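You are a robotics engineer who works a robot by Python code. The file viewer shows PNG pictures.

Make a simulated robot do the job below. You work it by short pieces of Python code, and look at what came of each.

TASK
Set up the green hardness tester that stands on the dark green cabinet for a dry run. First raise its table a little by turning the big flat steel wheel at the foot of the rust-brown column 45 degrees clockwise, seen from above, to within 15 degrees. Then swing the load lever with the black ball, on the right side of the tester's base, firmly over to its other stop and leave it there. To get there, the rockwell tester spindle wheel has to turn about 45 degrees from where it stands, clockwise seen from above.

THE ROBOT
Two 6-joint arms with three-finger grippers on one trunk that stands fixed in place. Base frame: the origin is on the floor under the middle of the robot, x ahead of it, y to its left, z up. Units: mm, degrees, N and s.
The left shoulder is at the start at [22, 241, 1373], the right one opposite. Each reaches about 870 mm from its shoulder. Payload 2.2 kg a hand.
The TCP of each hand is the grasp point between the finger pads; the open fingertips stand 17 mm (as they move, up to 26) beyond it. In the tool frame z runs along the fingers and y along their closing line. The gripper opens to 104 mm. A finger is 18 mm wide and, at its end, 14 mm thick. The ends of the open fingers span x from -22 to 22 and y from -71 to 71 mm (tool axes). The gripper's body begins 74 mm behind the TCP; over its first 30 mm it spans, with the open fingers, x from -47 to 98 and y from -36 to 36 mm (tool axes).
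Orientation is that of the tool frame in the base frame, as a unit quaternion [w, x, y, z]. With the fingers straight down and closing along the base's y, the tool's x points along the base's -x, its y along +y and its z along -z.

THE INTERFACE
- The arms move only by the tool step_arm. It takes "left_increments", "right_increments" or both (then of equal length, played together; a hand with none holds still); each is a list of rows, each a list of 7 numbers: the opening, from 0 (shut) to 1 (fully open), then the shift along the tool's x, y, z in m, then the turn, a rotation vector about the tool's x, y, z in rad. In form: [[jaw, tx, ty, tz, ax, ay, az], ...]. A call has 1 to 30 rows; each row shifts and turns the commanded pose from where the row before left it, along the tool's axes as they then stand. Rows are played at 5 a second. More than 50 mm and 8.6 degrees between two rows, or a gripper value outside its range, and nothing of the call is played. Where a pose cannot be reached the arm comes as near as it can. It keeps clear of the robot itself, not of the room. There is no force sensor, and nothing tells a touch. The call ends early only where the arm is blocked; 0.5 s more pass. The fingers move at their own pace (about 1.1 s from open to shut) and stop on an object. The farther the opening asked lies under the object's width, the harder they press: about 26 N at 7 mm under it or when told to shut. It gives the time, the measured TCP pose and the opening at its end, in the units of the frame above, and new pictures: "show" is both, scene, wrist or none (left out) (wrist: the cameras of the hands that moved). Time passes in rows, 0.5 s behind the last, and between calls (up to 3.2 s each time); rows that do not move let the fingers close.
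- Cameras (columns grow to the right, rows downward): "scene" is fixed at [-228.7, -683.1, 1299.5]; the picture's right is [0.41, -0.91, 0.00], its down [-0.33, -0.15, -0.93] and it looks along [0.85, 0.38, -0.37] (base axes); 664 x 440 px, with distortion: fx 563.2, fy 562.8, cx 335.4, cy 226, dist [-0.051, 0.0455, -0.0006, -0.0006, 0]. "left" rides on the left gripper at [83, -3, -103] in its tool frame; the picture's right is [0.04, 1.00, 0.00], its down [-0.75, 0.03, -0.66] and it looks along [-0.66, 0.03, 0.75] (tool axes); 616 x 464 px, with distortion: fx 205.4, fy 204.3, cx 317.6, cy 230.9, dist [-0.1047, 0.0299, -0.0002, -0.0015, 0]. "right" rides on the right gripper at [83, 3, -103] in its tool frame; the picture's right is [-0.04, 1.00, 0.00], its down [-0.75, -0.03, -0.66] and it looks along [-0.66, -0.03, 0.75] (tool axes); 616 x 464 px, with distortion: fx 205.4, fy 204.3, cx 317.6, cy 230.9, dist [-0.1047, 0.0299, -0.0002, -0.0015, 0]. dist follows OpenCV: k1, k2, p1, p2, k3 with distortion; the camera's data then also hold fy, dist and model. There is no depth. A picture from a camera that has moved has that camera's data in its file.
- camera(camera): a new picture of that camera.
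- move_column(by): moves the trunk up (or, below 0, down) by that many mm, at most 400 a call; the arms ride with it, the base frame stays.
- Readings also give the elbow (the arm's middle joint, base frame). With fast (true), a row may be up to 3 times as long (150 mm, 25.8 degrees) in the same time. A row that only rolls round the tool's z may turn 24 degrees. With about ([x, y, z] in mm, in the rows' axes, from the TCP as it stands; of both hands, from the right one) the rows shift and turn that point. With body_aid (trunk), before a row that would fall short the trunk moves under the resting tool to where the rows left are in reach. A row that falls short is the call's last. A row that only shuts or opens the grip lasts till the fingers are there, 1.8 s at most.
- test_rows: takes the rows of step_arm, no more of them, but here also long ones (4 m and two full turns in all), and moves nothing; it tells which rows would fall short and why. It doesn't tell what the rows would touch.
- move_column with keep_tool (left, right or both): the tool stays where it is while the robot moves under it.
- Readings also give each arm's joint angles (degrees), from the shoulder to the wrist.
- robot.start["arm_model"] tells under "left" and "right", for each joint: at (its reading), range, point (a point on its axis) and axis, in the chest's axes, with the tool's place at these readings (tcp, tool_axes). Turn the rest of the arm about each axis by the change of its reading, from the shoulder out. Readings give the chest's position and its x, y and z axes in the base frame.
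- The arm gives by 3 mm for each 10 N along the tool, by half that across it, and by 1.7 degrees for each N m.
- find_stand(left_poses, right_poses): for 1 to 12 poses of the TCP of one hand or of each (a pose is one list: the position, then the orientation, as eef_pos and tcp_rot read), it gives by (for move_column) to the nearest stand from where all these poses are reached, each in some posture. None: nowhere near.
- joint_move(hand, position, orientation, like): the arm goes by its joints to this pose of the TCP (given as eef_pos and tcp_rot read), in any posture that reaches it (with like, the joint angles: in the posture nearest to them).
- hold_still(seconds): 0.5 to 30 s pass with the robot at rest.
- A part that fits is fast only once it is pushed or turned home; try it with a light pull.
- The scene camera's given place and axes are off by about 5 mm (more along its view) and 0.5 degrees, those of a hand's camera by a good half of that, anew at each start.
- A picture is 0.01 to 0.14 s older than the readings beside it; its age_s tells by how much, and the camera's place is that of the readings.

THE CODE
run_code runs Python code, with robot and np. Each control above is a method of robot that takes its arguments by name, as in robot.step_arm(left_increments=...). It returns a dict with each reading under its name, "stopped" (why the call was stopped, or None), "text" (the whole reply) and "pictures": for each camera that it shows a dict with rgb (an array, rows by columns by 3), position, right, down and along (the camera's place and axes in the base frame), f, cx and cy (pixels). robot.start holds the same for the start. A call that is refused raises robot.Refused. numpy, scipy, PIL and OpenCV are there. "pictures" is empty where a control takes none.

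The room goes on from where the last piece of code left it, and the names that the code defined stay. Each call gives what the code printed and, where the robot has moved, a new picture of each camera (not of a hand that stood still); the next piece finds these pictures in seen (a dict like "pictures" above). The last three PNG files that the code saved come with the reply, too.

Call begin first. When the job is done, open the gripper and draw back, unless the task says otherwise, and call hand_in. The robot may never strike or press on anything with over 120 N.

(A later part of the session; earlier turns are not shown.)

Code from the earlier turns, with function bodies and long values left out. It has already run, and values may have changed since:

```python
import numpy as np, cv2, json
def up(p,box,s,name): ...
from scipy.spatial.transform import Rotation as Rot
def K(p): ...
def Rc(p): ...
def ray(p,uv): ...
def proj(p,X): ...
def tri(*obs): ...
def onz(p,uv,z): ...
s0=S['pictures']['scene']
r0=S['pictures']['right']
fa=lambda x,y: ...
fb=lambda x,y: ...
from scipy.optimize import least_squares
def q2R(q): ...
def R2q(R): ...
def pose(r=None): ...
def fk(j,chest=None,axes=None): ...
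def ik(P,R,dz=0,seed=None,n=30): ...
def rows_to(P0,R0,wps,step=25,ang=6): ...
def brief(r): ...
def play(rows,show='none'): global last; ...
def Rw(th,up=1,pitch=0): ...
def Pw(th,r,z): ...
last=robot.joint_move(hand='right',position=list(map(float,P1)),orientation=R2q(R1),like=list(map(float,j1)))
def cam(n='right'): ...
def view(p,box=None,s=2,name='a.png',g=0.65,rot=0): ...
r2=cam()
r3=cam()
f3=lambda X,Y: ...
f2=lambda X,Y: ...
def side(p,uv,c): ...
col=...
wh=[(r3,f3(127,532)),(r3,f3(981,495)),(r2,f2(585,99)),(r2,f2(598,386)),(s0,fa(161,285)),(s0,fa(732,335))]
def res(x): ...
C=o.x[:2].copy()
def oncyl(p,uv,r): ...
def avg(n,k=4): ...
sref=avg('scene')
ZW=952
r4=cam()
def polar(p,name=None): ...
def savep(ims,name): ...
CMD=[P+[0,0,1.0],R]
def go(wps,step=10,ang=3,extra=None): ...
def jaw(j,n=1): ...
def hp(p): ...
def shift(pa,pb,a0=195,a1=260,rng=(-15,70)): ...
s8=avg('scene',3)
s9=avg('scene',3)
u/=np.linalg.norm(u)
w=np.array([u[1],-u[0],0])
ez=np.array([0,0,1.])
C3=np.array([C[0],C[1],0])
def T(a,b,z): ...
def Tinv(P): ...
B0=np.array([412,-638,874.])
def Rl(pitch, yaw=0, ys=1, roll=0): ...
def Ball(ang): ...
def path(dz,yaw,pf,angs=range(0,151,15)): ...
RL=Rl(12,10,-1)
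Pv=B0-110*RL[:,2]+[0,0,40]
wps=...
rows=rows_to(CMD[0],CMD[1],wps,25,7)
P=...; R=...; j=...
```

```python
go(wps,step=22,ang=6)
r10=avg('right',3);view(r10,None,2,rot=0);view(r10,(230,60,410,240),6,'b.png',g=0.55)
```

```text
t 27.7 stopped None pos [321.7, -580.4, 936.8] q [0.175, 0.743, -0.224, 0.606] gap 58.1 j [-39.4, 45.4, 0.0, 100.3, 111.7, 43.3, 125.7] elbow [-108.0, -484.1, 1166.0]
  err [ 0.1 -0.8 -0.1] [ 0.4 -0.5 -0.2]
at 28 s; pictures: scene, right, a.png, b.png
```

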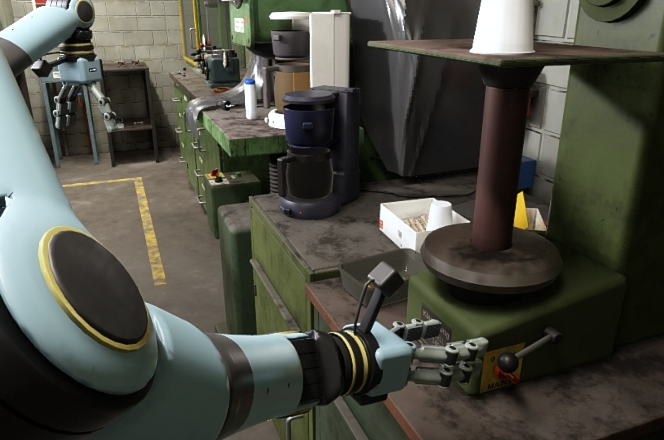

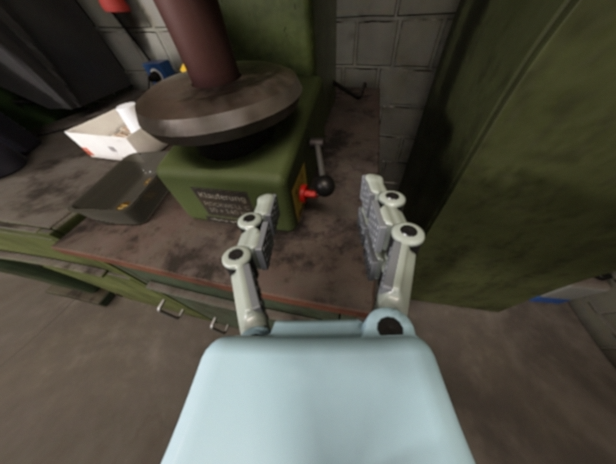

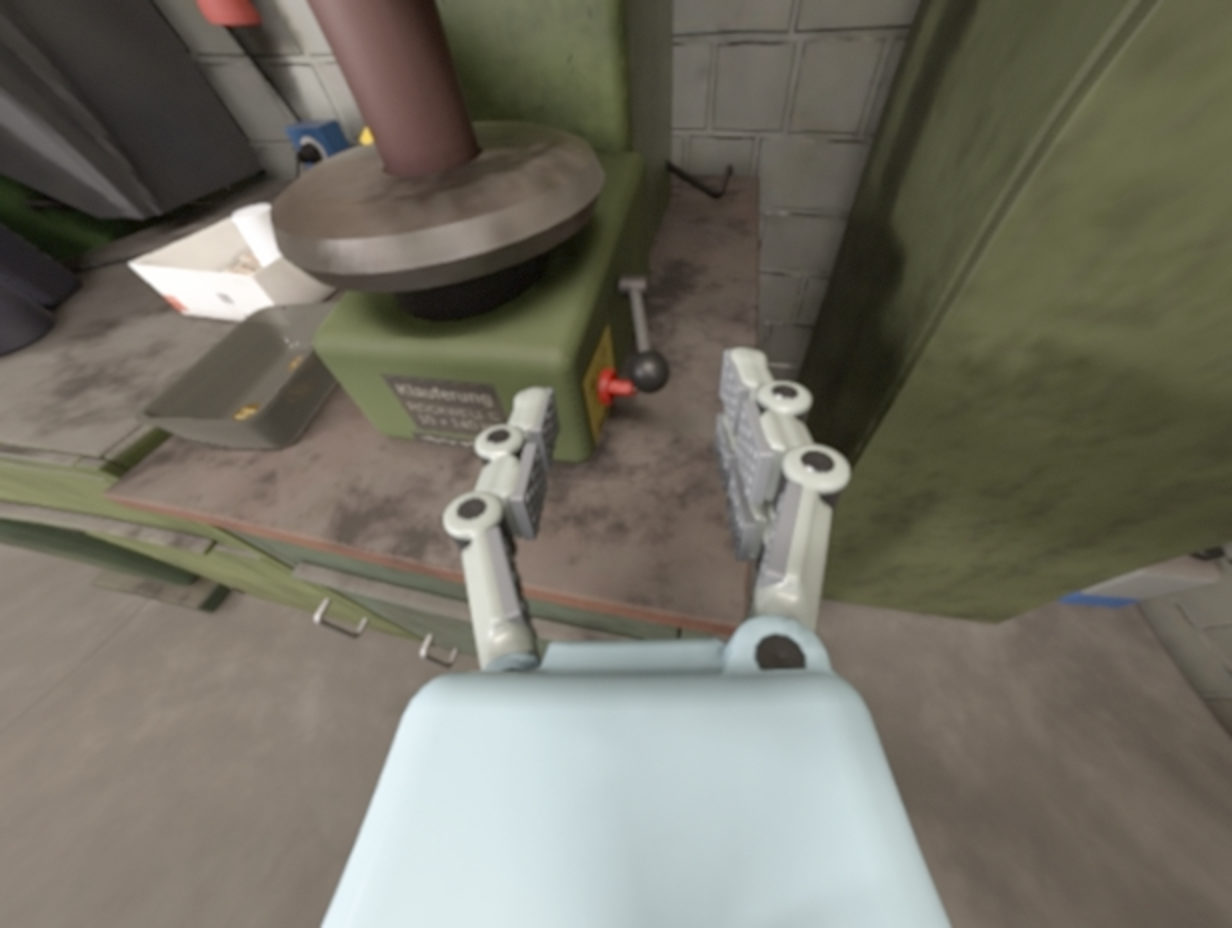

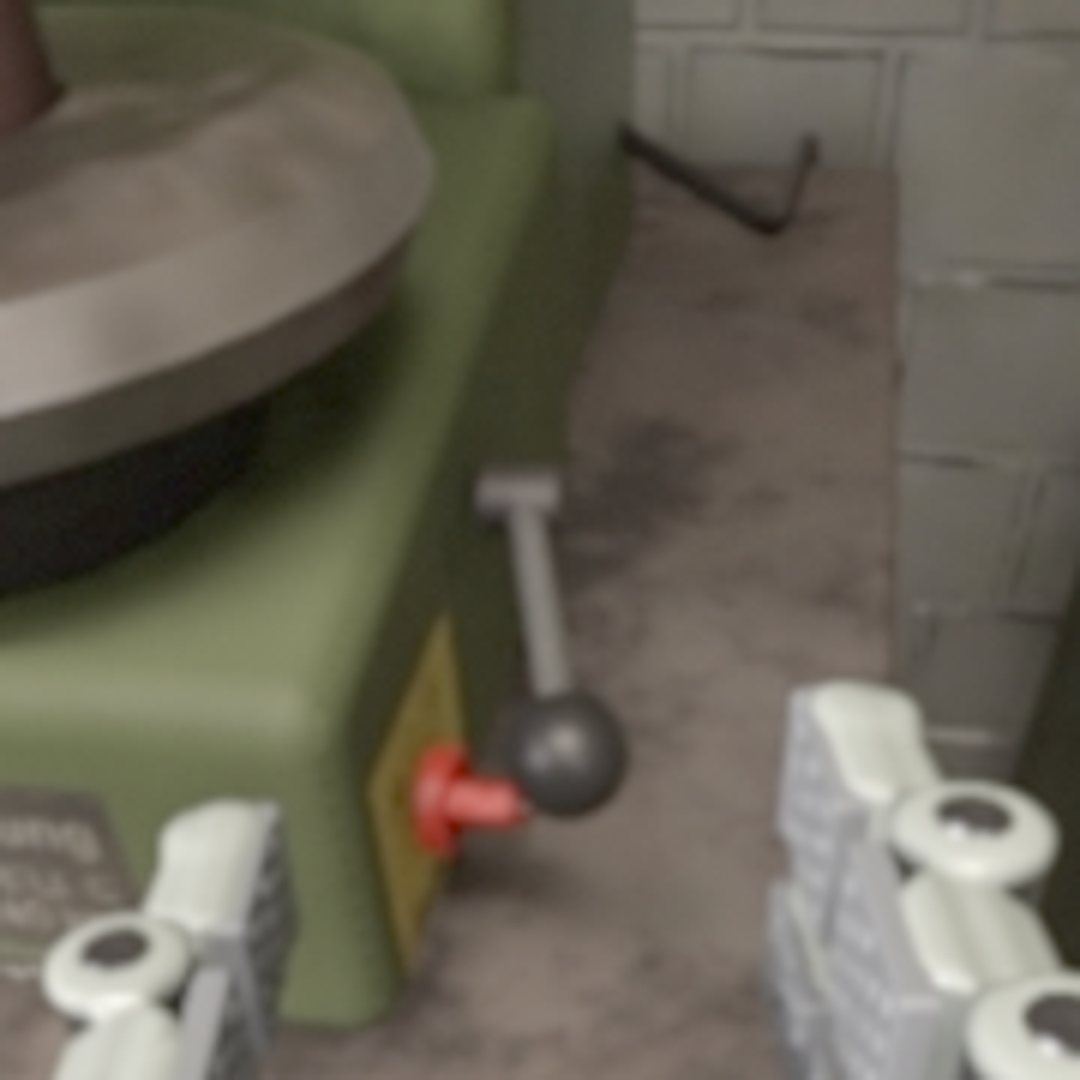

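```python
f10=lambda X,Y:(230+X/6-.5,60+Y/6-.5)
for n,obs in [('ball',[(s0,fa(511,729)),(r0,fb(232,221)),(r2,f2(507,458)),(r10,f10(566,753))]),
 ('ball handonly',[(r0,fb(232,221)),(r2,f2(507,458)),(r10,f10(566,753))]),
 ('hub end',[(s0,fa(710,632)),(r0,fb(197,384)),(r10,f10(556,495))]),
 ('hub root',[(s0,fa(668,604)),(r0,fb(232,393)),(r10,f10(480,495))]),
 ('switch tip',[(s0,fa(548,800)),(r0,fb(277,245)),(r10,f10(520,808))]),
 ('yellow top back',[(s0,fa(579,651)),(r10,f10(446,612))]),
 ('yellow top front',[(s0,fa(417,690)),(r10,f10(370,785))]),
 ('yellow bot front',[(s0,fa(399,852)),(r10,f10(408,975))]),
 ('plate TR',[(s0,fa(290,598)),(r10,f2(497,386)),(r3,f3(858,905))]),('plate TL',[(s0,fa(168,492)),(r10,f2(385,374)),(r3,f3(392,990))])]:
    X,e=tri(*obs);print(n,X.round(1),Tinv(X).round(1),e)
print('ball dia',np.linalg.norm(ray(r10,f10(504,753))[1]-ray(r10,f10(628,753))[1])*np.linalg.norm(B0-r10['position']))
for uv in [(895,170),(890,680)]: print('cab edge',Tinv(onz(r10,f10(*uv),795)))
go([(B0-62*RL[:,2]+[0,0,12]-3*u,RL,0.46)],step=10)
r11=avg('right',3);view(r11,(230,100,410,280),6,'b.png',g=0.55)
s11=cam('scene');view(s11,(330,250,600,440),4,'a.png')
```

```text
ball [ 411.5 -640.   873.8] [ -65.6 -140.2  873.8] [2.8, 0.7, 2.4, 4.1]
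ball handonly [ 413.3 -644.1  870. ] [ -61.5 -141.9  870. ] [2.2, 1.0, 2.1]
hub end [ 493.9 -694.4  877.5] [  31.8 -124.   877.5] [2.1, 2.6, 4.0]
hub root [ 502.2 -678.   878.9] [  26.8 -106.4  878.9] [1.5, 2.4, 3.1]
switch tip [ 441.8 -649.6  830.5] [ -36.9 -126.7  830.5] [1.3, 3.1, 1.7]
yellow top back [ 470.9 -651.9  872.6] [ -13.9 -108.5  872.6] [0.8, 0.8]
yellow top front [ 423.4 -606.1  875.3] [ -79.9 -107.2  875.3] [0.6, 0.6]
yellow bot front [ 428.1 -607.2  808.1] [ -75.7 -104.9  808.1] [2.3, 2.3]
plate TR [ 465.5 -557.9  869.3] [-81.9 -43.3 869.3] [5.6, 6.6, 2.1]
plate TL [ 528.3 -496.7  867.9] [-77.4  44.3 867.9] [6.0, 7.0, 1.3]
ball dia 24.910474937634344
cab edge [ 565.284 -244.222  795.   ]
cab edge [  75.571 -225.445  795.   ]
t 29.7 stopped None pos [357.7, -607.0, 900.5] q [0.175, 0.743, -0.224, 0.606] gap 48.1 j [-27.6, 39.8, 0.0, 86.3, 103.3, 33.8, 129.8] elbow [-73.0, -460.4, 1127.0]
  err [-1.3  0.3  1.6] [ 0.4 -0.5 -0.2]
at 30 s; pictures: scene, right, b.png, a.png
```

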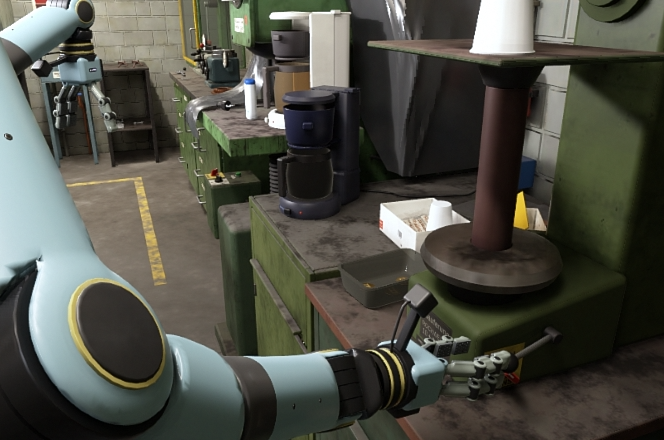

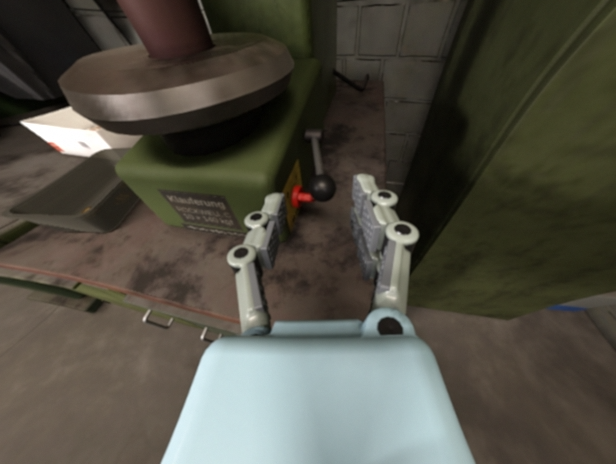

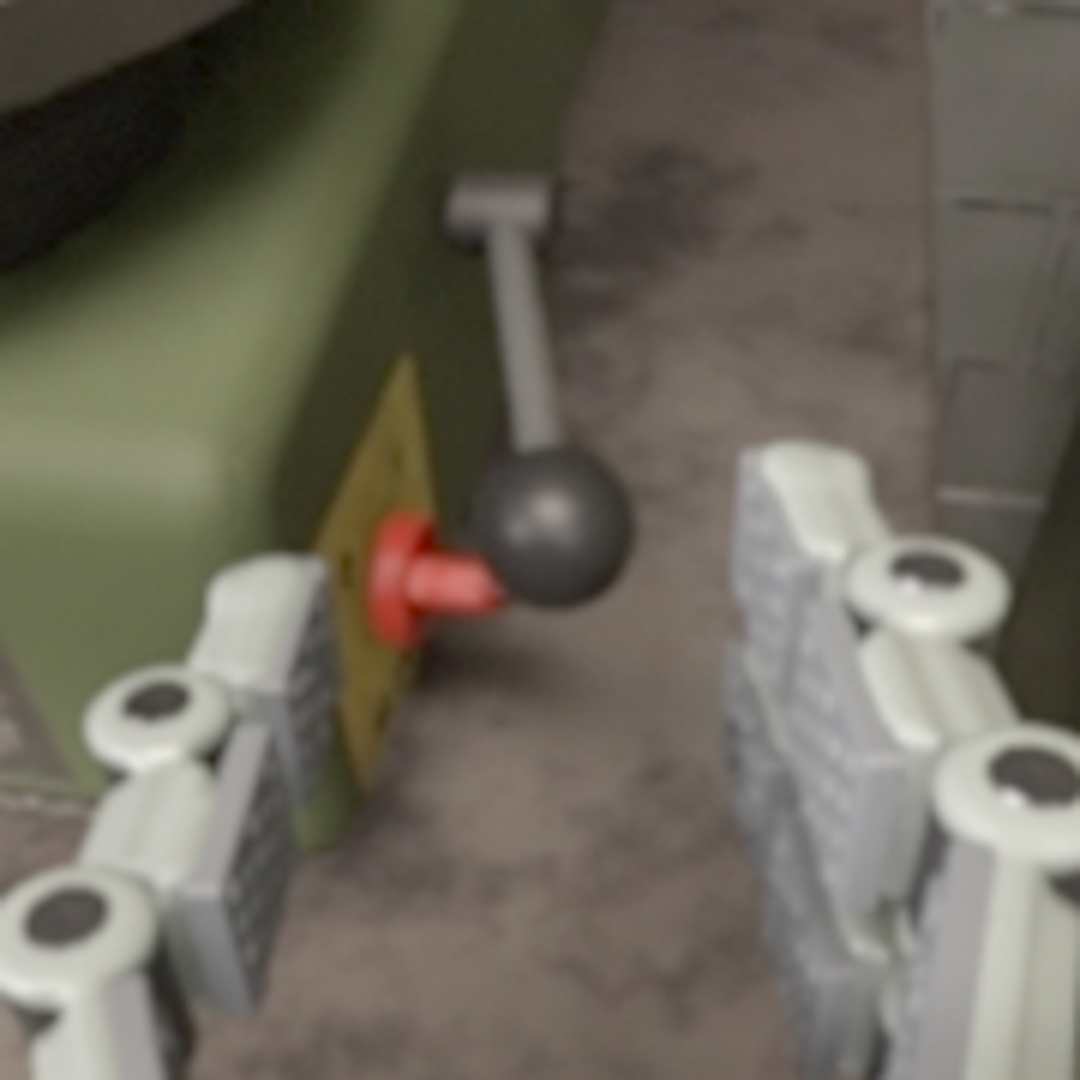

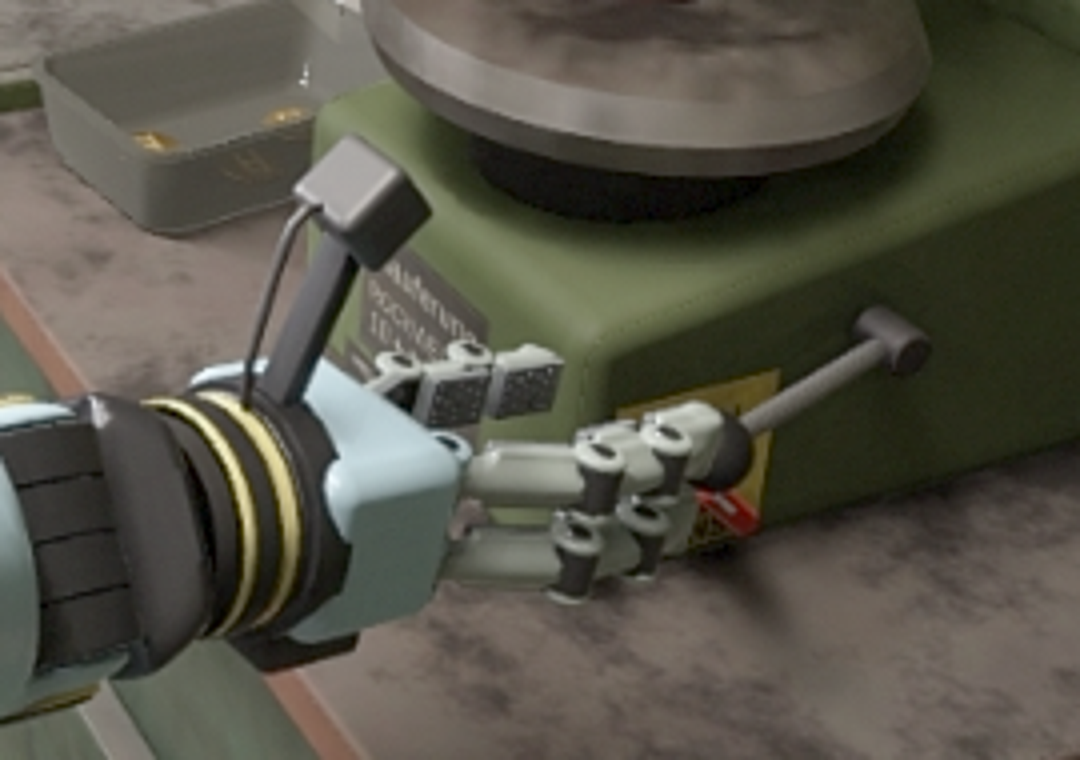

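```python
f11=lambda X,Y:(230+X/6-.5,100+Y/6-.5)
P,R=pose()
def toolx(p,uv,x,P,R):
    o,d=ray(p,uv);o=R.T@(o-P);d=R.T@d;return o+d*(x-o[0])/d[0]
print('cam in tool',R.T@(r11['position']-P))
print('thumb tip',toolx(r11,f11(328,565),9,P,R),'outer',toolx(r11,f11(213,585),9,P,R),'knuckle',toolx(r11,f11(85,720),10,P,R),'pad rear',toolx(r11,f11(285,690),9,P,R))
print('finger tip',toolx(r11,f11(740,455),22,P,R),'pad rear',toolx(r11,f11(810,590),22,P,R))
for n,obs in [('ball near',[(r10,f10(566,753)),(r11,f11(553,526))]),('ball near+scene',[(r10,f10(566,753)),(r11,f11(553,526)),(s0,fa(511,729))]),
  ('hub end',[(s0,fa(710,632)),(r10,f10(556,495)),(r11,f11(552,210))]),('hub root',[(s0,fa(668,604)),(r10,f10(480,495)),(r11,f11(450,210))]),
  ('yel back',[(s0,fa(579,651)),(r10,f10(446,612)),(r11,f11(408,352))]),('yel front',[(s0,fa(417,690)),(r10,f10(370,785)),(r11,f11(315,555))])]:
    X,e=tri(*obs);print(n,X.round(1),Tinv(X).round(1),e,'tool',(R.T@(X-P)).round(1))
print('ball ang',np.linalg.norm(ray(r11,f11(470,526))[1]-ray(r11,f11(635,526))[1]),np.linalg.norm(ray(r10,f10(504,753))[1]-ray(r10,f10(628,753))[1]),np.linalg.norm(B0-r11['position']))
# the hand as seen by the scene camera
fs=lambda X,Y:(330+X/4-.5,250+Y/4-.5)
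for n,t in [('thumb tip top',[9,-24,23]),('thumb tip bot',[-9,-24,23]),('thumb pad rear top',[9,-24,1]),('thumb pad rear bot',[-9,-24,1])]:
    print(n,(proj(s11,P+R@t)[0]+.5-[330,250])*4)
```

```text
cam in tool [  80.784    2.315 -102.534]
thumb tip [  9.    -23.505  20.771] outer [  9.    -36.262  17.378] knuckle [ 10.    -43.622  -8.624] pad rear [  9.    -24.794  -3.488]
finger tip [22.    22.569 18.626] pad rear [22.    25.13  -8.757]
ball near [ 399.  -636.6  885.1] [ -77.  -146.2  885.1] [0.0, 0.0] tool [-4.7  2.5 52.9]
ball near+scene [ 401.9 -638.5  882.2] [ -73.7 -145.6  882.2] [0.1, 0.1, 0.0] tool [-6.8  2.5 56.8]
hub end [ 482.6 -692.2  882.5] [  22.  -130.1  882.5] [1.6, 0.5, 1.7] tool [ 13.3   3.5 151.6]
hub root [ 495.8 -677.5  882. ] [  21.7 -110.4  882. ] [1.9, 0.5, 1.5] tool [ 13.3 -15.9 154.8]
yel back [ 470.7 -651.9  872. ] [ -14.2 -108.7  872. ] [1.4, 0.2, 1.2] tool [ -3.8 -23.6 122.5]
yel front [ 421.4 -606.9  877.4] [ -80.9 -109.2  877.4] [1.4, 1.4, 2.2] tool [-12.1 -34.6  57. ]
ball ang 0.13127442557407235 0.09852685547083383 193.5224534776262
thumb tip top [590.215 378.793]
thumb tip bot [576.102 429.499]
thumb pad rear top [542.079 387.917]
thumb pad rear bot [528.036 439.481]
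at 30 s; pictures: none, as the robot has not moved
```

```python
pts={
'ball':[(s0,fa(511,729)),(r0,fb(232,221)),(r2,f2(507,458)),(r10,f10(566,753)),(r11,f11(553,526))],
'hubend':[(s0,fa(710,632)),(r0,fb(197,384)),(r10,f10(556,495)),(r11,f11(552,210))],
'hubroot':[(s0,fa(668,604)),(r10,f10(480,495)),(r11,f11(450,210))],
'ytb':[(s0,fa(579,651)),(r10,f10(446,612)),(r11,f11(408,352))],
'ytf':[(s0,fa(417,690)),(r10,f10(370,785)),(r11,f11(315,555))],
'ybf':[(s0,fa(399,852)),(r10,f10(408,975)),(r11,f11(365,798))],
'pTR':[(s0,fa(290,598)),(r0,fb(438,314)),(r3,f3(858,905)),(r2,f2(463,344)),(r10,f2(497,386)),(r4,(150+(1200-912)/4-.5,20+725/4-.5))],
'pTL':[(s0,fa(168,492)),(r0,fb(570,400)),(r3,f3(392,990)),(r2,f2(430,198)),(r10,f2(385,374)),(r4,(150+(1200-967)/4-.5,20+290/4-.5))],
'sw':[(s0,fa(548,800)),(r0,fb(277,245)),(r10,f10(520,808))]}
names=list(pts);hand=[r0,r2,r3,r4,r10,r11]
P11,R11=pose()
def adj(p,dt,dr):
    q=dict(p);M=Rc(p);M2=M@Rot.from_rotvec(np.radians(dr)).as_matrix();q['position']=p['position']+M@dt;q['right'],q['down'],q['along']=M2.T;return q
def camx(p,x):
    if p is s0 or p is s11: return adj(p,x[0:3],x[3:6])
    k=[i for i,h in enumerate(hand) if h is p][0];e=x[12+6*k:18+6*k]
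    return adj(p,x[6:9]+e[:3],x[9:12]+e[3:])
n0=12+6*len(hand)
own=[([9,-24,20.8],(561,362)),([-9,-24,20.8],(552,408)),([9,-24,-3.5],(499,372)),([-9,-24,-3.5],(490,417))]
def res(x):
    r=list(x[0:3]/5)+list(x[3:6]/.5)+list(x[6:9]/2.5)+list(x[9:12]/.3)
    for k in range(len(hand)): r+=list(x[12+6*k:15+6*k]/1.0)+list(x[15+6*k:18+6*k]/.25)
    for i,n in enumerate(names):
        for p,uv in pts[n]: r+=list((proj(camx(p,x),x[n0+3*i:n0+3*i+3])[0]-uv)/.7)
    for t,uv in own: r+=list((proj(camx(s11,x),P11+R11@t)[0]-fs(*uv))/2.5)
    for p,uv in col:
        r.append((side(camx(p,x),uv,x[-4:-2])-x[-2])/1.)
    for p,uv in wh:
        r.append((side(camx(p,x),uv,x[-4:-2])-x[-1])/1.)
    return np.array(r)
x0=np.r_[np.zeros(n0),np.concatenate([tri(*pts[n])[0] for n in names]),C,27.4,100]
o=least_squares(res,x0);XB=o.x;print(o.cost,len(o.fun),XB[:12],XB[-4:])
PT={n:XB[n0+3*i:n0+3*i+3] for i,n in enumerate(names)}
for n in names: print(n,PT[n].round(1),Tinv(PT[n]).round(1),(R11.T@(PT[n]-P11)).round(1))
print(XB[12:n0].reshape(-1,6))
```

```text
34.274634327407774 146 [ 3.478  3.353 -0.537 -0.113  0.338  0.227 -1.836  0.428 -1.427 -0.156
 -0.026  0.013] [ 562.347 -589.84    28.169  102.8  ]
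ball [ 414.6 -645.1  868.5] [ -59.8 -141.8  868.5] [-17.3   1.3  73.6]
hubend [ 500.8 -702.   869.4] [  42.  -125.   869.4] [  4.7   2.1 174.5]
hubroot [ 515.1 -686.2  868.4] [  41.8 -103.6  868.4] [  4.2 -19.  178. ]
ytb [ 491.1 -659.7  855.8] [   6.2 -100.5  855.8] [-15.3 -28.  146.8]
ytf [ 442.3 -612.4  858.4] [-61.8 -99.  858.4] [-26.6 -41.1  81. ]
ybf [ 444.2 -611.8  788.5] [-60.8 -97.3 788.5] [-94.7 -41.8  96.6]
pTR [ 470.9 -561.   862.7] [-75.8 -41.9 862.7] [-23.9 -99.8  76.3]
pTL [ 533.7 -498.7  862.5] [-72.1  46.5 862.5] [ -21.2 -186.3   94.9]
sw [ 450.9 -657.1  819.2] [ -25.1 -125.9  819.2] [-58.2  -7.9 119.9]
[[-0.375  0.096  0.344 -0.18  -0.036  0.076]
 [ 0.202  0.175 -0.31   0.085  0.074 -0.045]
 [-0.531 -0.579  0.525  0.092 -0.098  0.021]
 [-0.011 -0.26   0.243  0.047  0.035 -0.025]
 [ 0.316  0.185 -1.003 -0.108 -0.015  0.036]
 [ 0.105  0.452 -0.028 -0.043  0.023 -0.054]]
at 30 s; pictures: none, as the robot has not moved
```

```python
Pa=CMD[0].copy()
go([(Pa-60*u+15*w,RL,0.36)],step=12)
r12=avg('right',3);P12,R12=pose();view(r12,(170,100,350,280),6,'a.png',g=0.55)
go([(Pa-4*u+[0,0,-18],RL,0.36)],step=12)
r13=avg('right',3);P13,R13=pose();view(r13,(230,80,410,260),6,'b.png',g=0.55)
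```

```text
t 32.0 stopped None pos [329.5, -658.8, 898.9] q [0.177, 0.744, -0.224, 0.604] gap 37.2 j [-30.7, 45.6, 0.0, 80.1, 96.6, 33.7, 145.0] elbow [-79.2, -486.8, 1153.2]
  err [0.3 2.7 0. ] [ 0.3 -0.2 -0.3]
t 33.7 stopped None pos [355.6, -608.3, 882.1] q [0.177, 0.744, -0.224, 0.604] gap 37.2 j [-25.6, 37.5, 0.0, 81.9, 97.2, 32.3, 134.1] elbow [-72.2, -448.6, 1117.9]
  err [-0.7  1.9  1.2] [ 0.3 -0.2 -0.3]
at 34 s; pictures: scene, right, a.png, b.png
```

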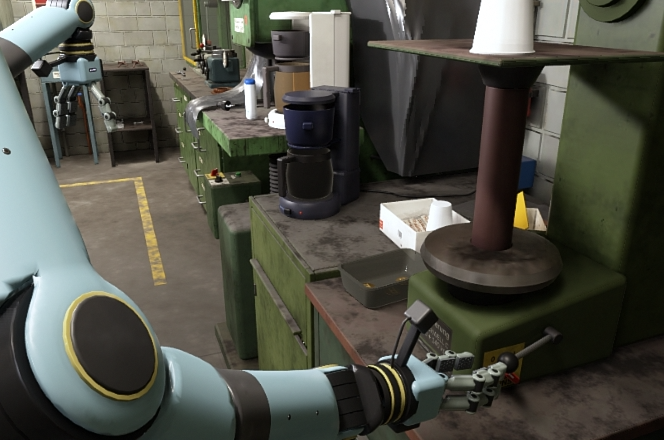

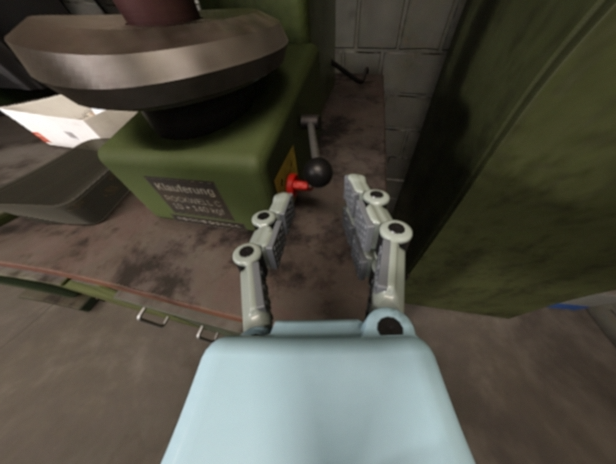

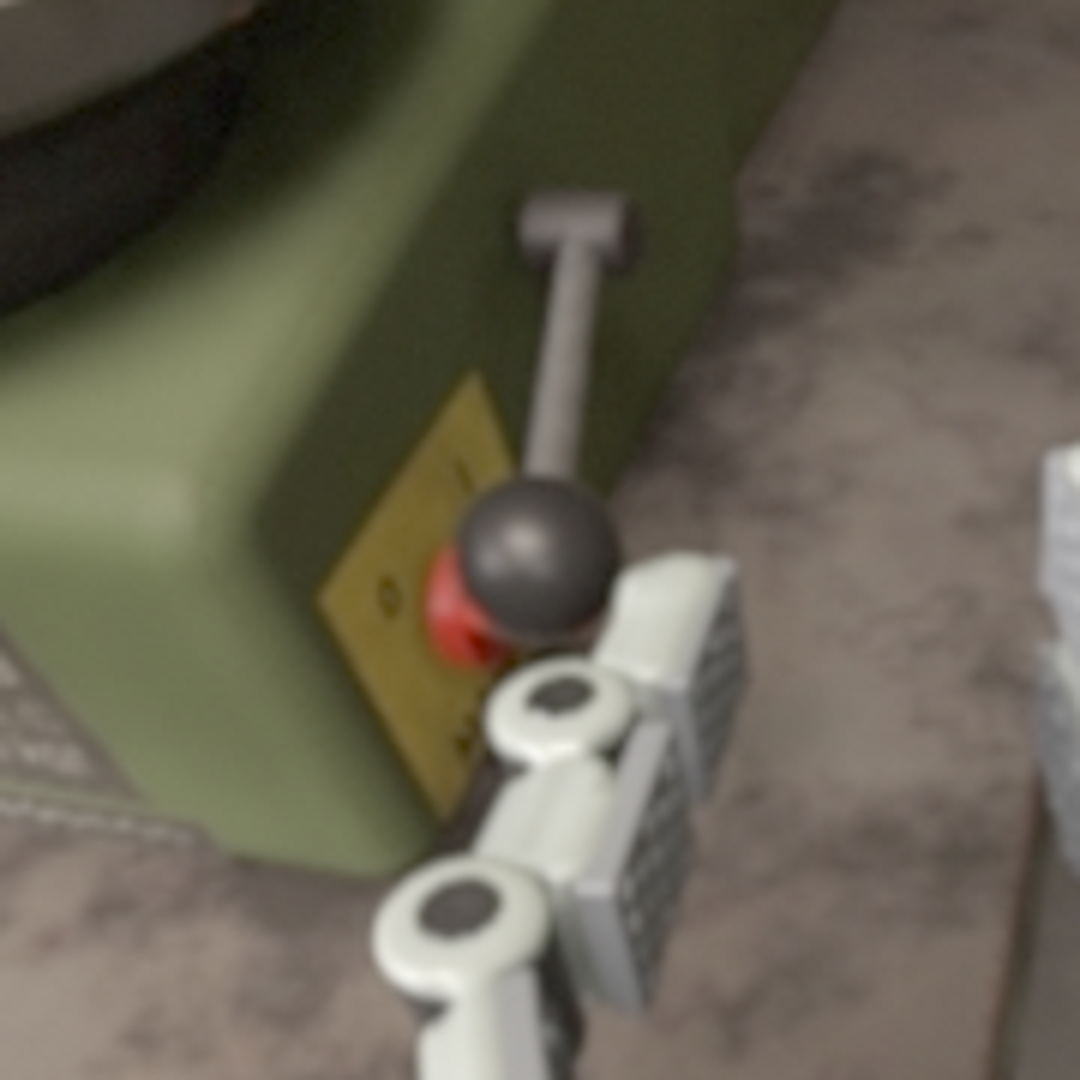

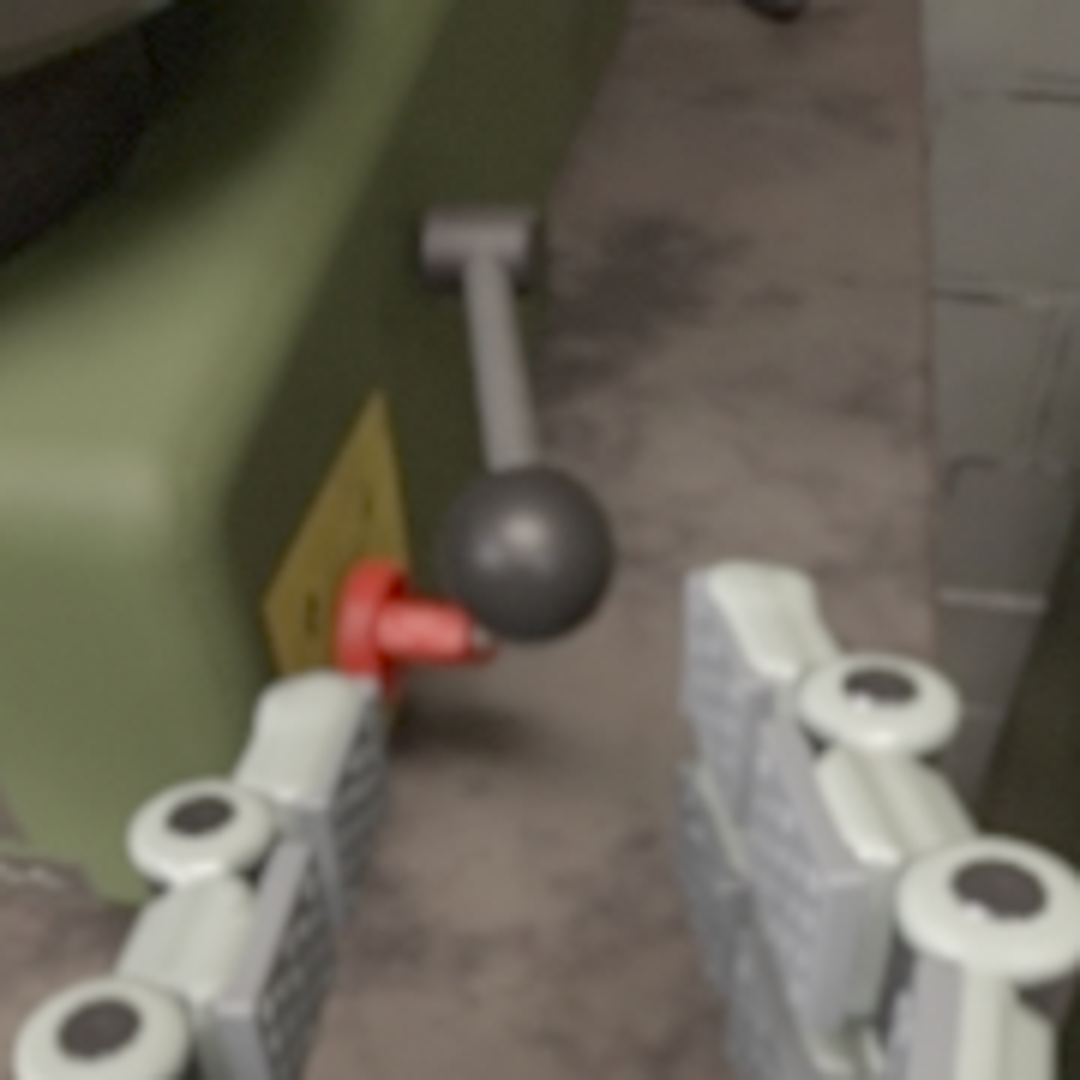

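```python
f12=lambda X,Y:(170+X/6-.5,100+Y/6-.5)
f13=lambda X,Y:(230+X/6-.5,80+Y/6-.5)
near={'ball':[(r10,f10(566,753)),(r11,f11(553,526)),(r12,f12(540,560)),(r13,f13(526,553))],
'hubend':[(r10,f10(556,495)),(r11,f11(552,210)),(r12,f12(628,230)),(r13,f13(536,245))],
'hubroot':[(r10,f10(480,495)),(r11,f11(450,210)),(r12,f12(524,230)),(r13,f13(425,245))],
'ytb':[(r10,f10(446,612)),(r11,f11(408,352)),(r12,f12(477,370)),(r13,f13(380,390))],
'ytf':[(r10,f10(370,785)),(r11,f11(315,555)),(r12,f12(317,603)),(r13,f13(264,607))]}
for n,obs in near.items():
    X,e=tri(*obs);print(n,X.round(1),Tinv(X).round(1),e,'tool',(R13.T@(X-P13)).round(1))
    X,e=tri(*obs,pts[n][0]);print('   +scene',X.round(1),Tinv(X).round(1),e)
for p in (r10,r11,r12,r13): print(p['position'],p['along'])
print(R13.T@(r13['position']-P13),R12.T@(r12['position']-P12))
print('thumb tip',toolx(r13,f13(378,682),9,P13,R13),'finger tip',toolx(r13,f13(690,575),22,P13,R13))
```

```text
ball [ 415.  -646.6  868.7] [ -58.5 -142.7  868.7] [0.6, 0.2, 0.3, 0.6] tool [ 1.6 -0.3 71.9]
   +scene [ 404.1 -640.4  879.2] [ -70.7 -145.5  879.2] [0.6, 0.6, 4.1, 1.5, 2.5]
hubend [ 500.  -704.1  870.1] [  42.9 -127.   870.1] [1.0, 0.5, 0.2, 0.7] tool [ 24.3   1.2 172. ]
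   +scene [ 483.7 -694.1  880.4] [  24.1 -130.7  880.4] [1.6, 0.5, 3.8, 2.1, 3.4]
hubroot [ 508.3 -684.2  873.4] [  35.4 -106.8  873.4] [0.8, 0.1, 0.3, 0.9] tool [ 26.5 -19.9 167.5]
   +scene [ 498.1 -678.9  879.7] [  24.4 -109.8  879.7] [0.5, 0.6, 2.4, 2.0, 3.1]
ytb [ 491.  -661.6  856.7] [   7.4 -102.   856.7] [0.6, 0.4, 0.8, 0.8] tool [  4.6 -29.2 144.7]
   +scene [ 474.1 -654.1  868.7] [ -10.1 -108.   868.7] [0.6, 0.7, 4.3, 2.2, 3.3]
ytf [ 439.7 -613.   860.4] [ -63.3 -101.2  860.4] [0.5, 2.4, 0.9, 1.7] tool [ -6.3 -42.   75.9]
   +scene [ 426.6 -608.9  871.7] [ -75.7 -107.1  871.7] [1.5, 2.5, 4.3, 2.1, 3.6]
[ 248.  -536.7 1037.6] [ 0.525 -0.302 -0.795]
[ 285.5 -564.2 1000.5] [ 0.527 -0.301 -0.795]
[ 257.4 -616.6 1000.2] [ 0.522 -0.303 -0.797]
[ 283.4 -565.9  983.2] [ 0.523 -0.301 -0.798]
[  81.561    3.291 -102.805] [  81.797    3.402 -102.657]
thumb tip [  9.    -17.456  21.698] finger tip [22.    17.922 19.964]
at 34 s; pictures: none, as the robot has not moved
```

```python
go([(CMD[0]+38*R13[:,2]+2*R13[:,0],RL,0.36)],step=8)
r14=avg('right',3);P14,R14=pose();view(r14,(240,120,400,280),6,'b.png',g=0.55)
s14=avg('scene',2);view(s14,(430,290,590,420),6,'a.png')
```

```text
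t 35.0 stopped None pos [387.0, -630.2, 874.6] q [0.177, 0.744, -0.223, 0.605] gap 37.2 j [-18.3, 36.6, 0.0, 73.9, 92.3, 28.0, 137.8] elbow [-36.1, -448.7, 1101.2]
  err [-0.8  0.6 -0.4] [ 0.2 -0.3 -0.2]
at 35 s; pictures: scene, right, b.png, a.png
```

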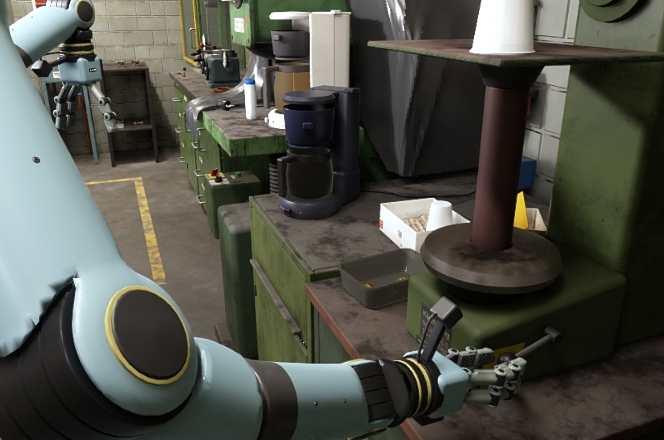

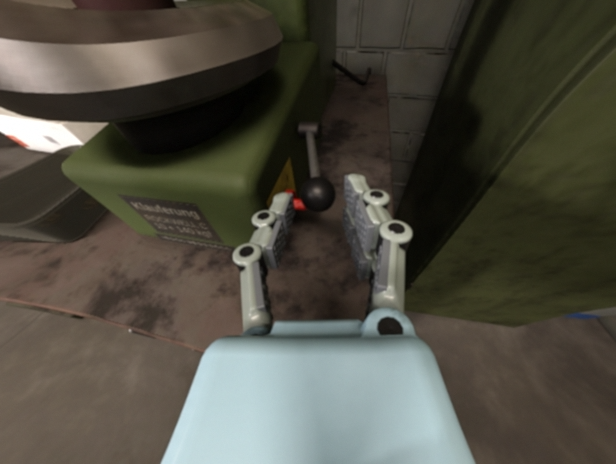

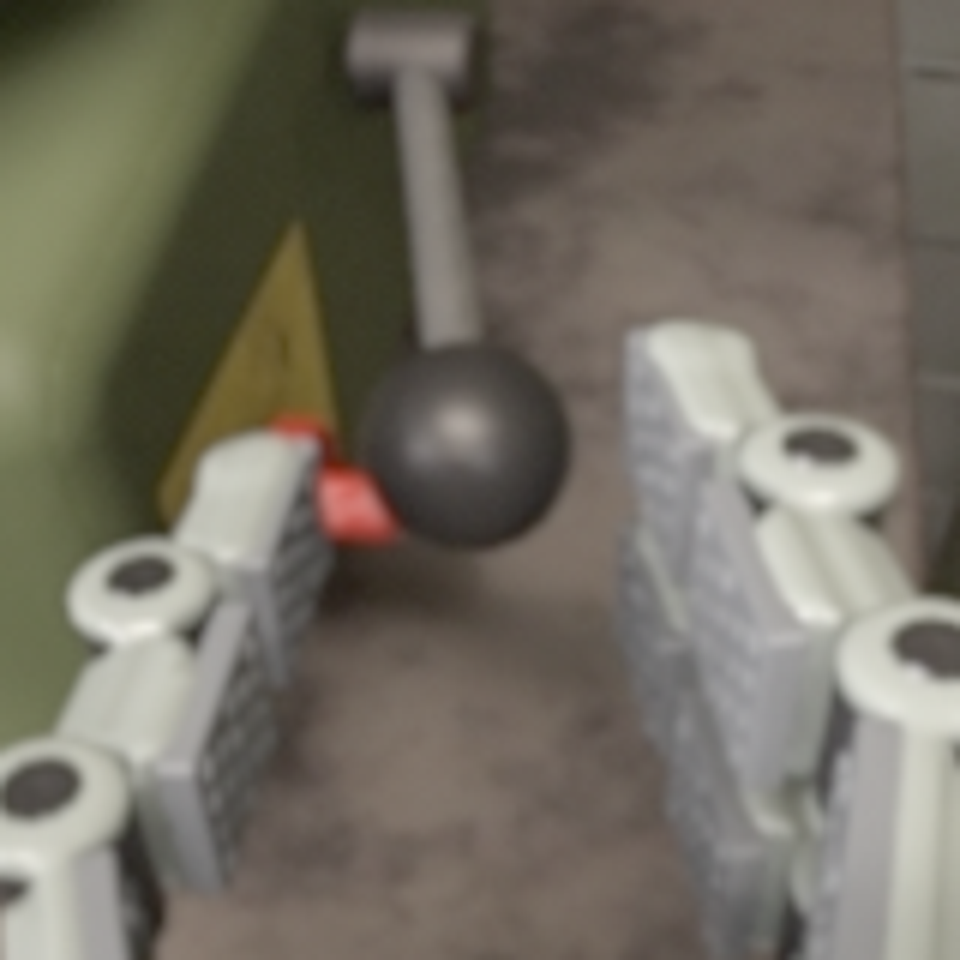

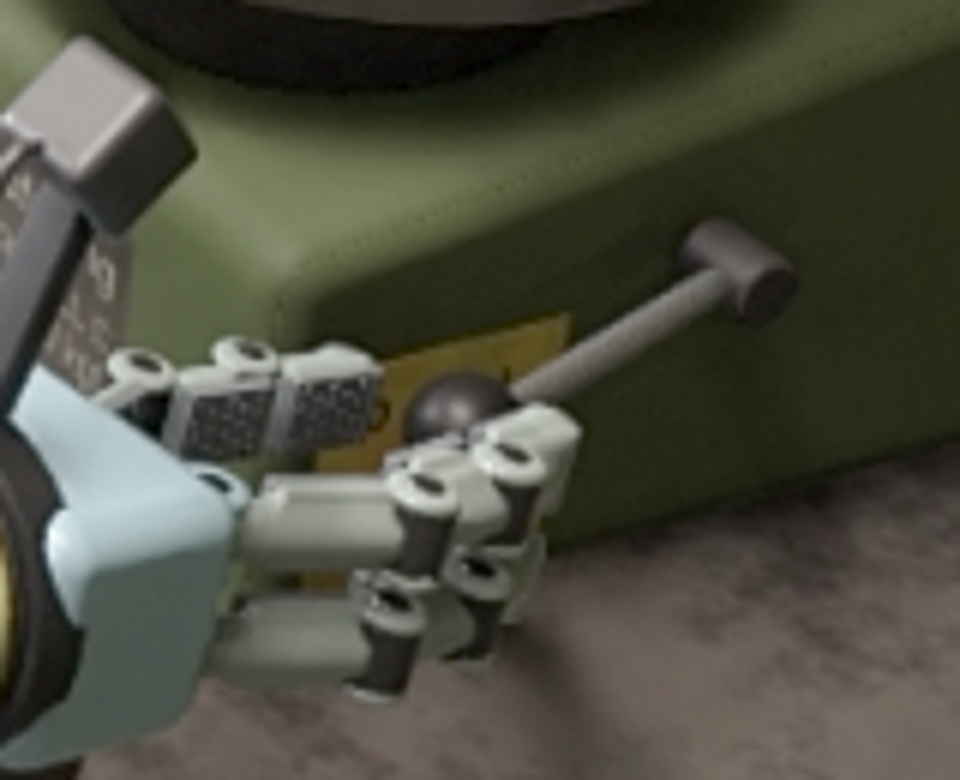

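```python
f14=lambda X,Y:(240+X/6-.5,120+Y/6-.5)
g14=lambda X,Y:(430+X/6-.5,290+Y/6-.5)
ob=np.array([g14(*q) for q in [(382,368),(368,440),(282,385),(272,455)]])
pr=np.array([proj(s14,P14+R14@t)[0] for t in [[9,-18.6,21.5],[-9,-18.6,21.5],[9,-18.6,-3],[-9,-18.6,-3]]])
print(pr-ob);off=(pr-ob).mean(0)
X,e=tri((s14,np.array(fa(511,729))+off),(r14,f14(468,445)));print(X,Tinv(X),e,R14.T@(X-P14))
X,e=tri(*near['ball'],(r14,f14(468,445)));print(X,Tinv(X),e,R14.T@(X-P14))
a=np.linalg.norm(ray(r14,f14(365,445))[1]-ray(r14,f14(571,445))[1]);print(a,a*np.linalg.norm(X-r14['position']))
for n in ('hubend','hubroot'):
    X,e=tri((s14,np.array(pts[n][0][1])+off),*near[n]);print(n,X,Tinv(X),e)
```

```text
[[ 6.643  5.028]
 [ 5.434  5.288]
 [10.732  4.862]
 [ 8.867  5.678]]
[ 416.225 -647.956  867.575] [ -56.726 -142.825  867.575] [0.1, 0.1] [ 0.153 -1.022 34.895]
[ 414.837 -646.677  868.877] [ -58.614 -142.832  868.877] [0.5, 0.1, 0.3, 0.7, 0.4] [ 1.041 -1.345 32.806]
0.1645433437884581 25.965836531885113
hubend [ 499.17  -703.632  870.349] [  41.947 -127.231  870.349] [1.0, 1.2, 0.4, 0.2, 0.6]
hubroot [ 515.304 -687.869  869.081] [  43.055 -104.701  869.081] [1.8, 1.1, 0.3, 2.0, 0.6]
at 35 s; pictures: none, as the robot has not moved
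```

```python
go([(CMD[0]+24*R14[:,2]-1*R14[:,1]+0.5*R14[:,0],RL,0.36)],step=5)
r15=cam();view(r15,(240,120,400,280),5,'a.png',g=0.55)
jaw(0.26);jaw(0,2)
r16=avg('right',2);P16,R16=pose();view(r16,(240,120,400,280),5,'b.png',g=0.55)
s16=avg('scene',2);view(s16,(430,290,590,420),6,'c.png')
```

```text
t 36.5 stopped None pos [407.9, -639.9, 870.7] q [0.176, 0.744, -0.223, 0.605] gap 37.2 j [-13.0, 35.9, 0.0, 68.2, 87.7, 25.2, 140.9] elbow [-14.7, -440.1, 1095.2]
  err [-0.2  2.9  0.2] [ 0.3 -0.3 -0.1]
t 37.1 stopped None pos [408.8, -641.5, 870.7] q [0.175, 0.745, -0.223, 0.604] gap 27.3 j [-13.2, 36.0, 0.0, 68.4, 88.0, 25.3, 140.8] elbow [-13.9, -442.7, 1097.1]
  err [0.7 1.3 0.2] [ 0.5 -0.2 -0.1]
t 37.9 stopped None pos [407.4, -641.7, 871.3] q [0.175, 0.744, -0.224, 0.605] gap 24.0 j [-13.1, 36.0, 0.0, 68.2, 87.8, 25.2, 141.2] elbow [-15.0, -442.2, 1095.2]
  err [-0.7  1.1  0.8] [ 0.5 -0.4 -0.2]
at 38 s; pictures: scene, right, a.png, b.png, c.png
```

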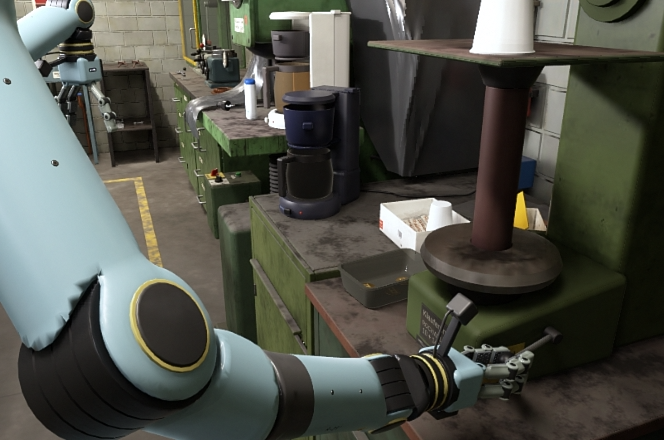

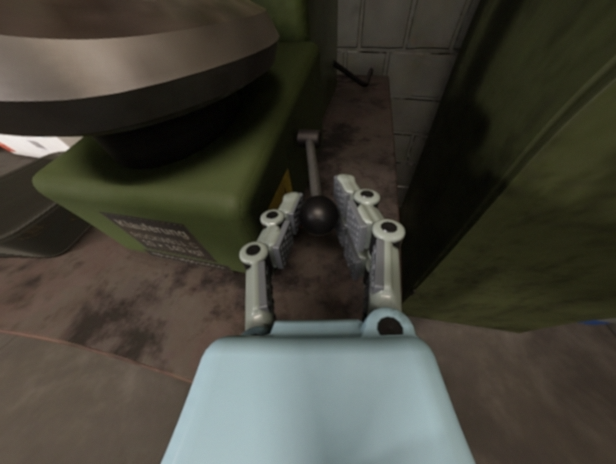

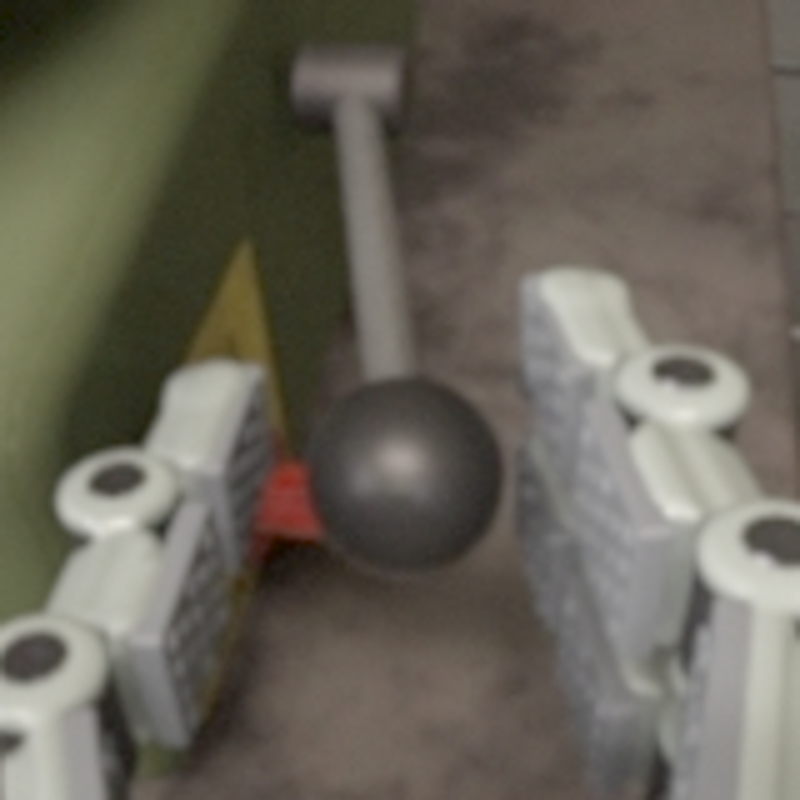

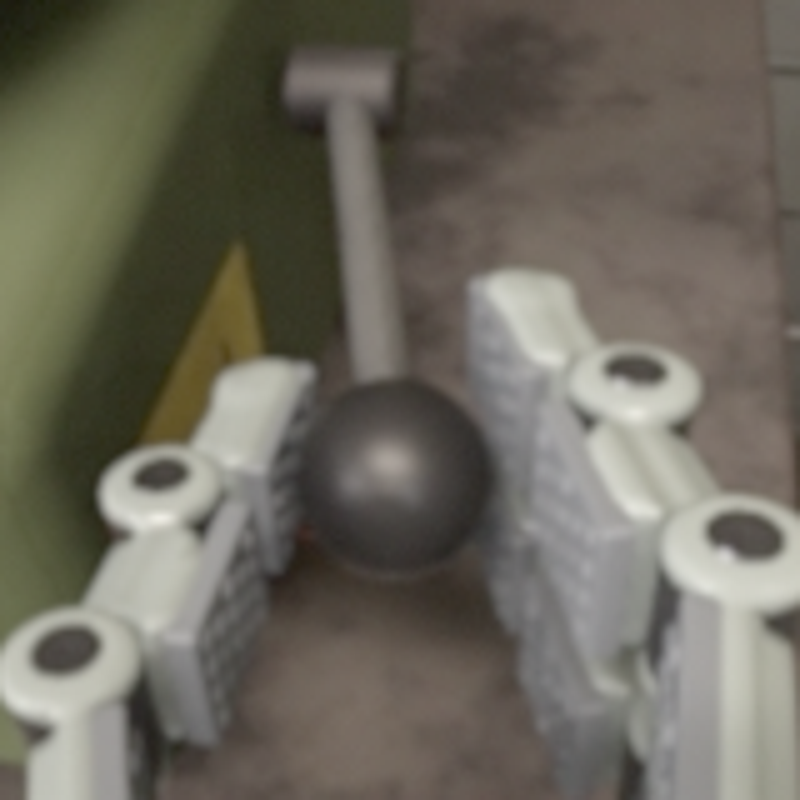

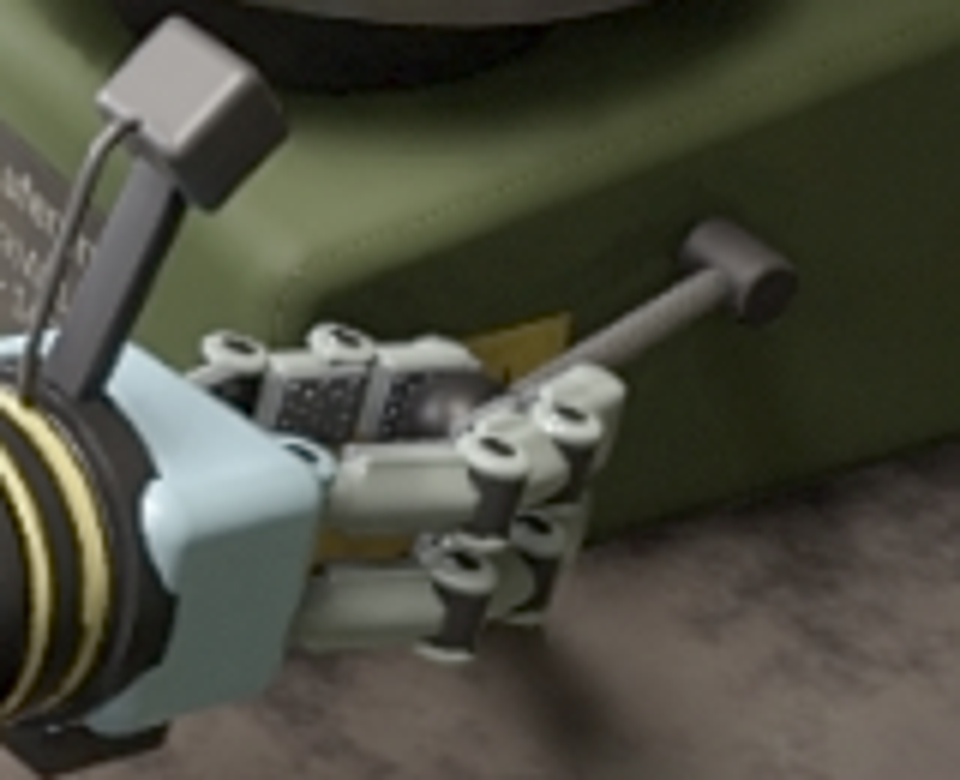

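```python
u=np.array([0.712,0.702,0]);u/=np.linalg.norm(u);w=np.array([u[1],-u[0],0])
G0=CMD[0].copy();LR=99.5;a0=-0.9
def arc(a): a=np.radians(a);b=np.radians(a0);return G0+LR*((np.cos(b)-np.cos(a))*w+(np.sin(a)-np.sin(b))*ez)
def lev():
    P,R=pose();A=G0+LR*(np.cos(np.radians(a0))*w-np.sin(np.radians(a0))*ez);d=P-A
    print('  lever by TCP: ang %.1f r %.1f lat %.1f'%(np.degrees(np.arctan2(d[2],-d@w)),np.hypot(d[2],d@w),d@u))
ANG=a0
def swing(a1,st=2.5,j=0):
    global ANG
    n=int(np.ceil(abs(a1-ANG)/st));go([(arc(a),RL,j) for a in np.linspace(ANG,a1,n+1)[1:]],step=20);ANG=a1;lev()
def look():
    r=cam();view(r,(220,120,400,300),4,'b.png',g=0.55)
    s=cam('scene');view(s,(440,220,640,400),5,'c.png');return r,s
swing(15);r17,s17=look()
```

```text
t 40.0 stopped None pos [411.5, -644.7, 897.4] q [0.174, 0.745, -0.225, 0.604] gap 24.0 j [-16.3, 39.7, 0.0, 74.9, 100.5, 26.0, 131.8] elbow [-26.5, -460.8, 1111.8]
  err [ 1.   0.5 -0.4] [ 0.7 -0.3 -0.2]
  lever by TCP: ang 14.8 r 99.0 lat 1.1
at 40 s; pictures: scene, right, b.png, c.png
```

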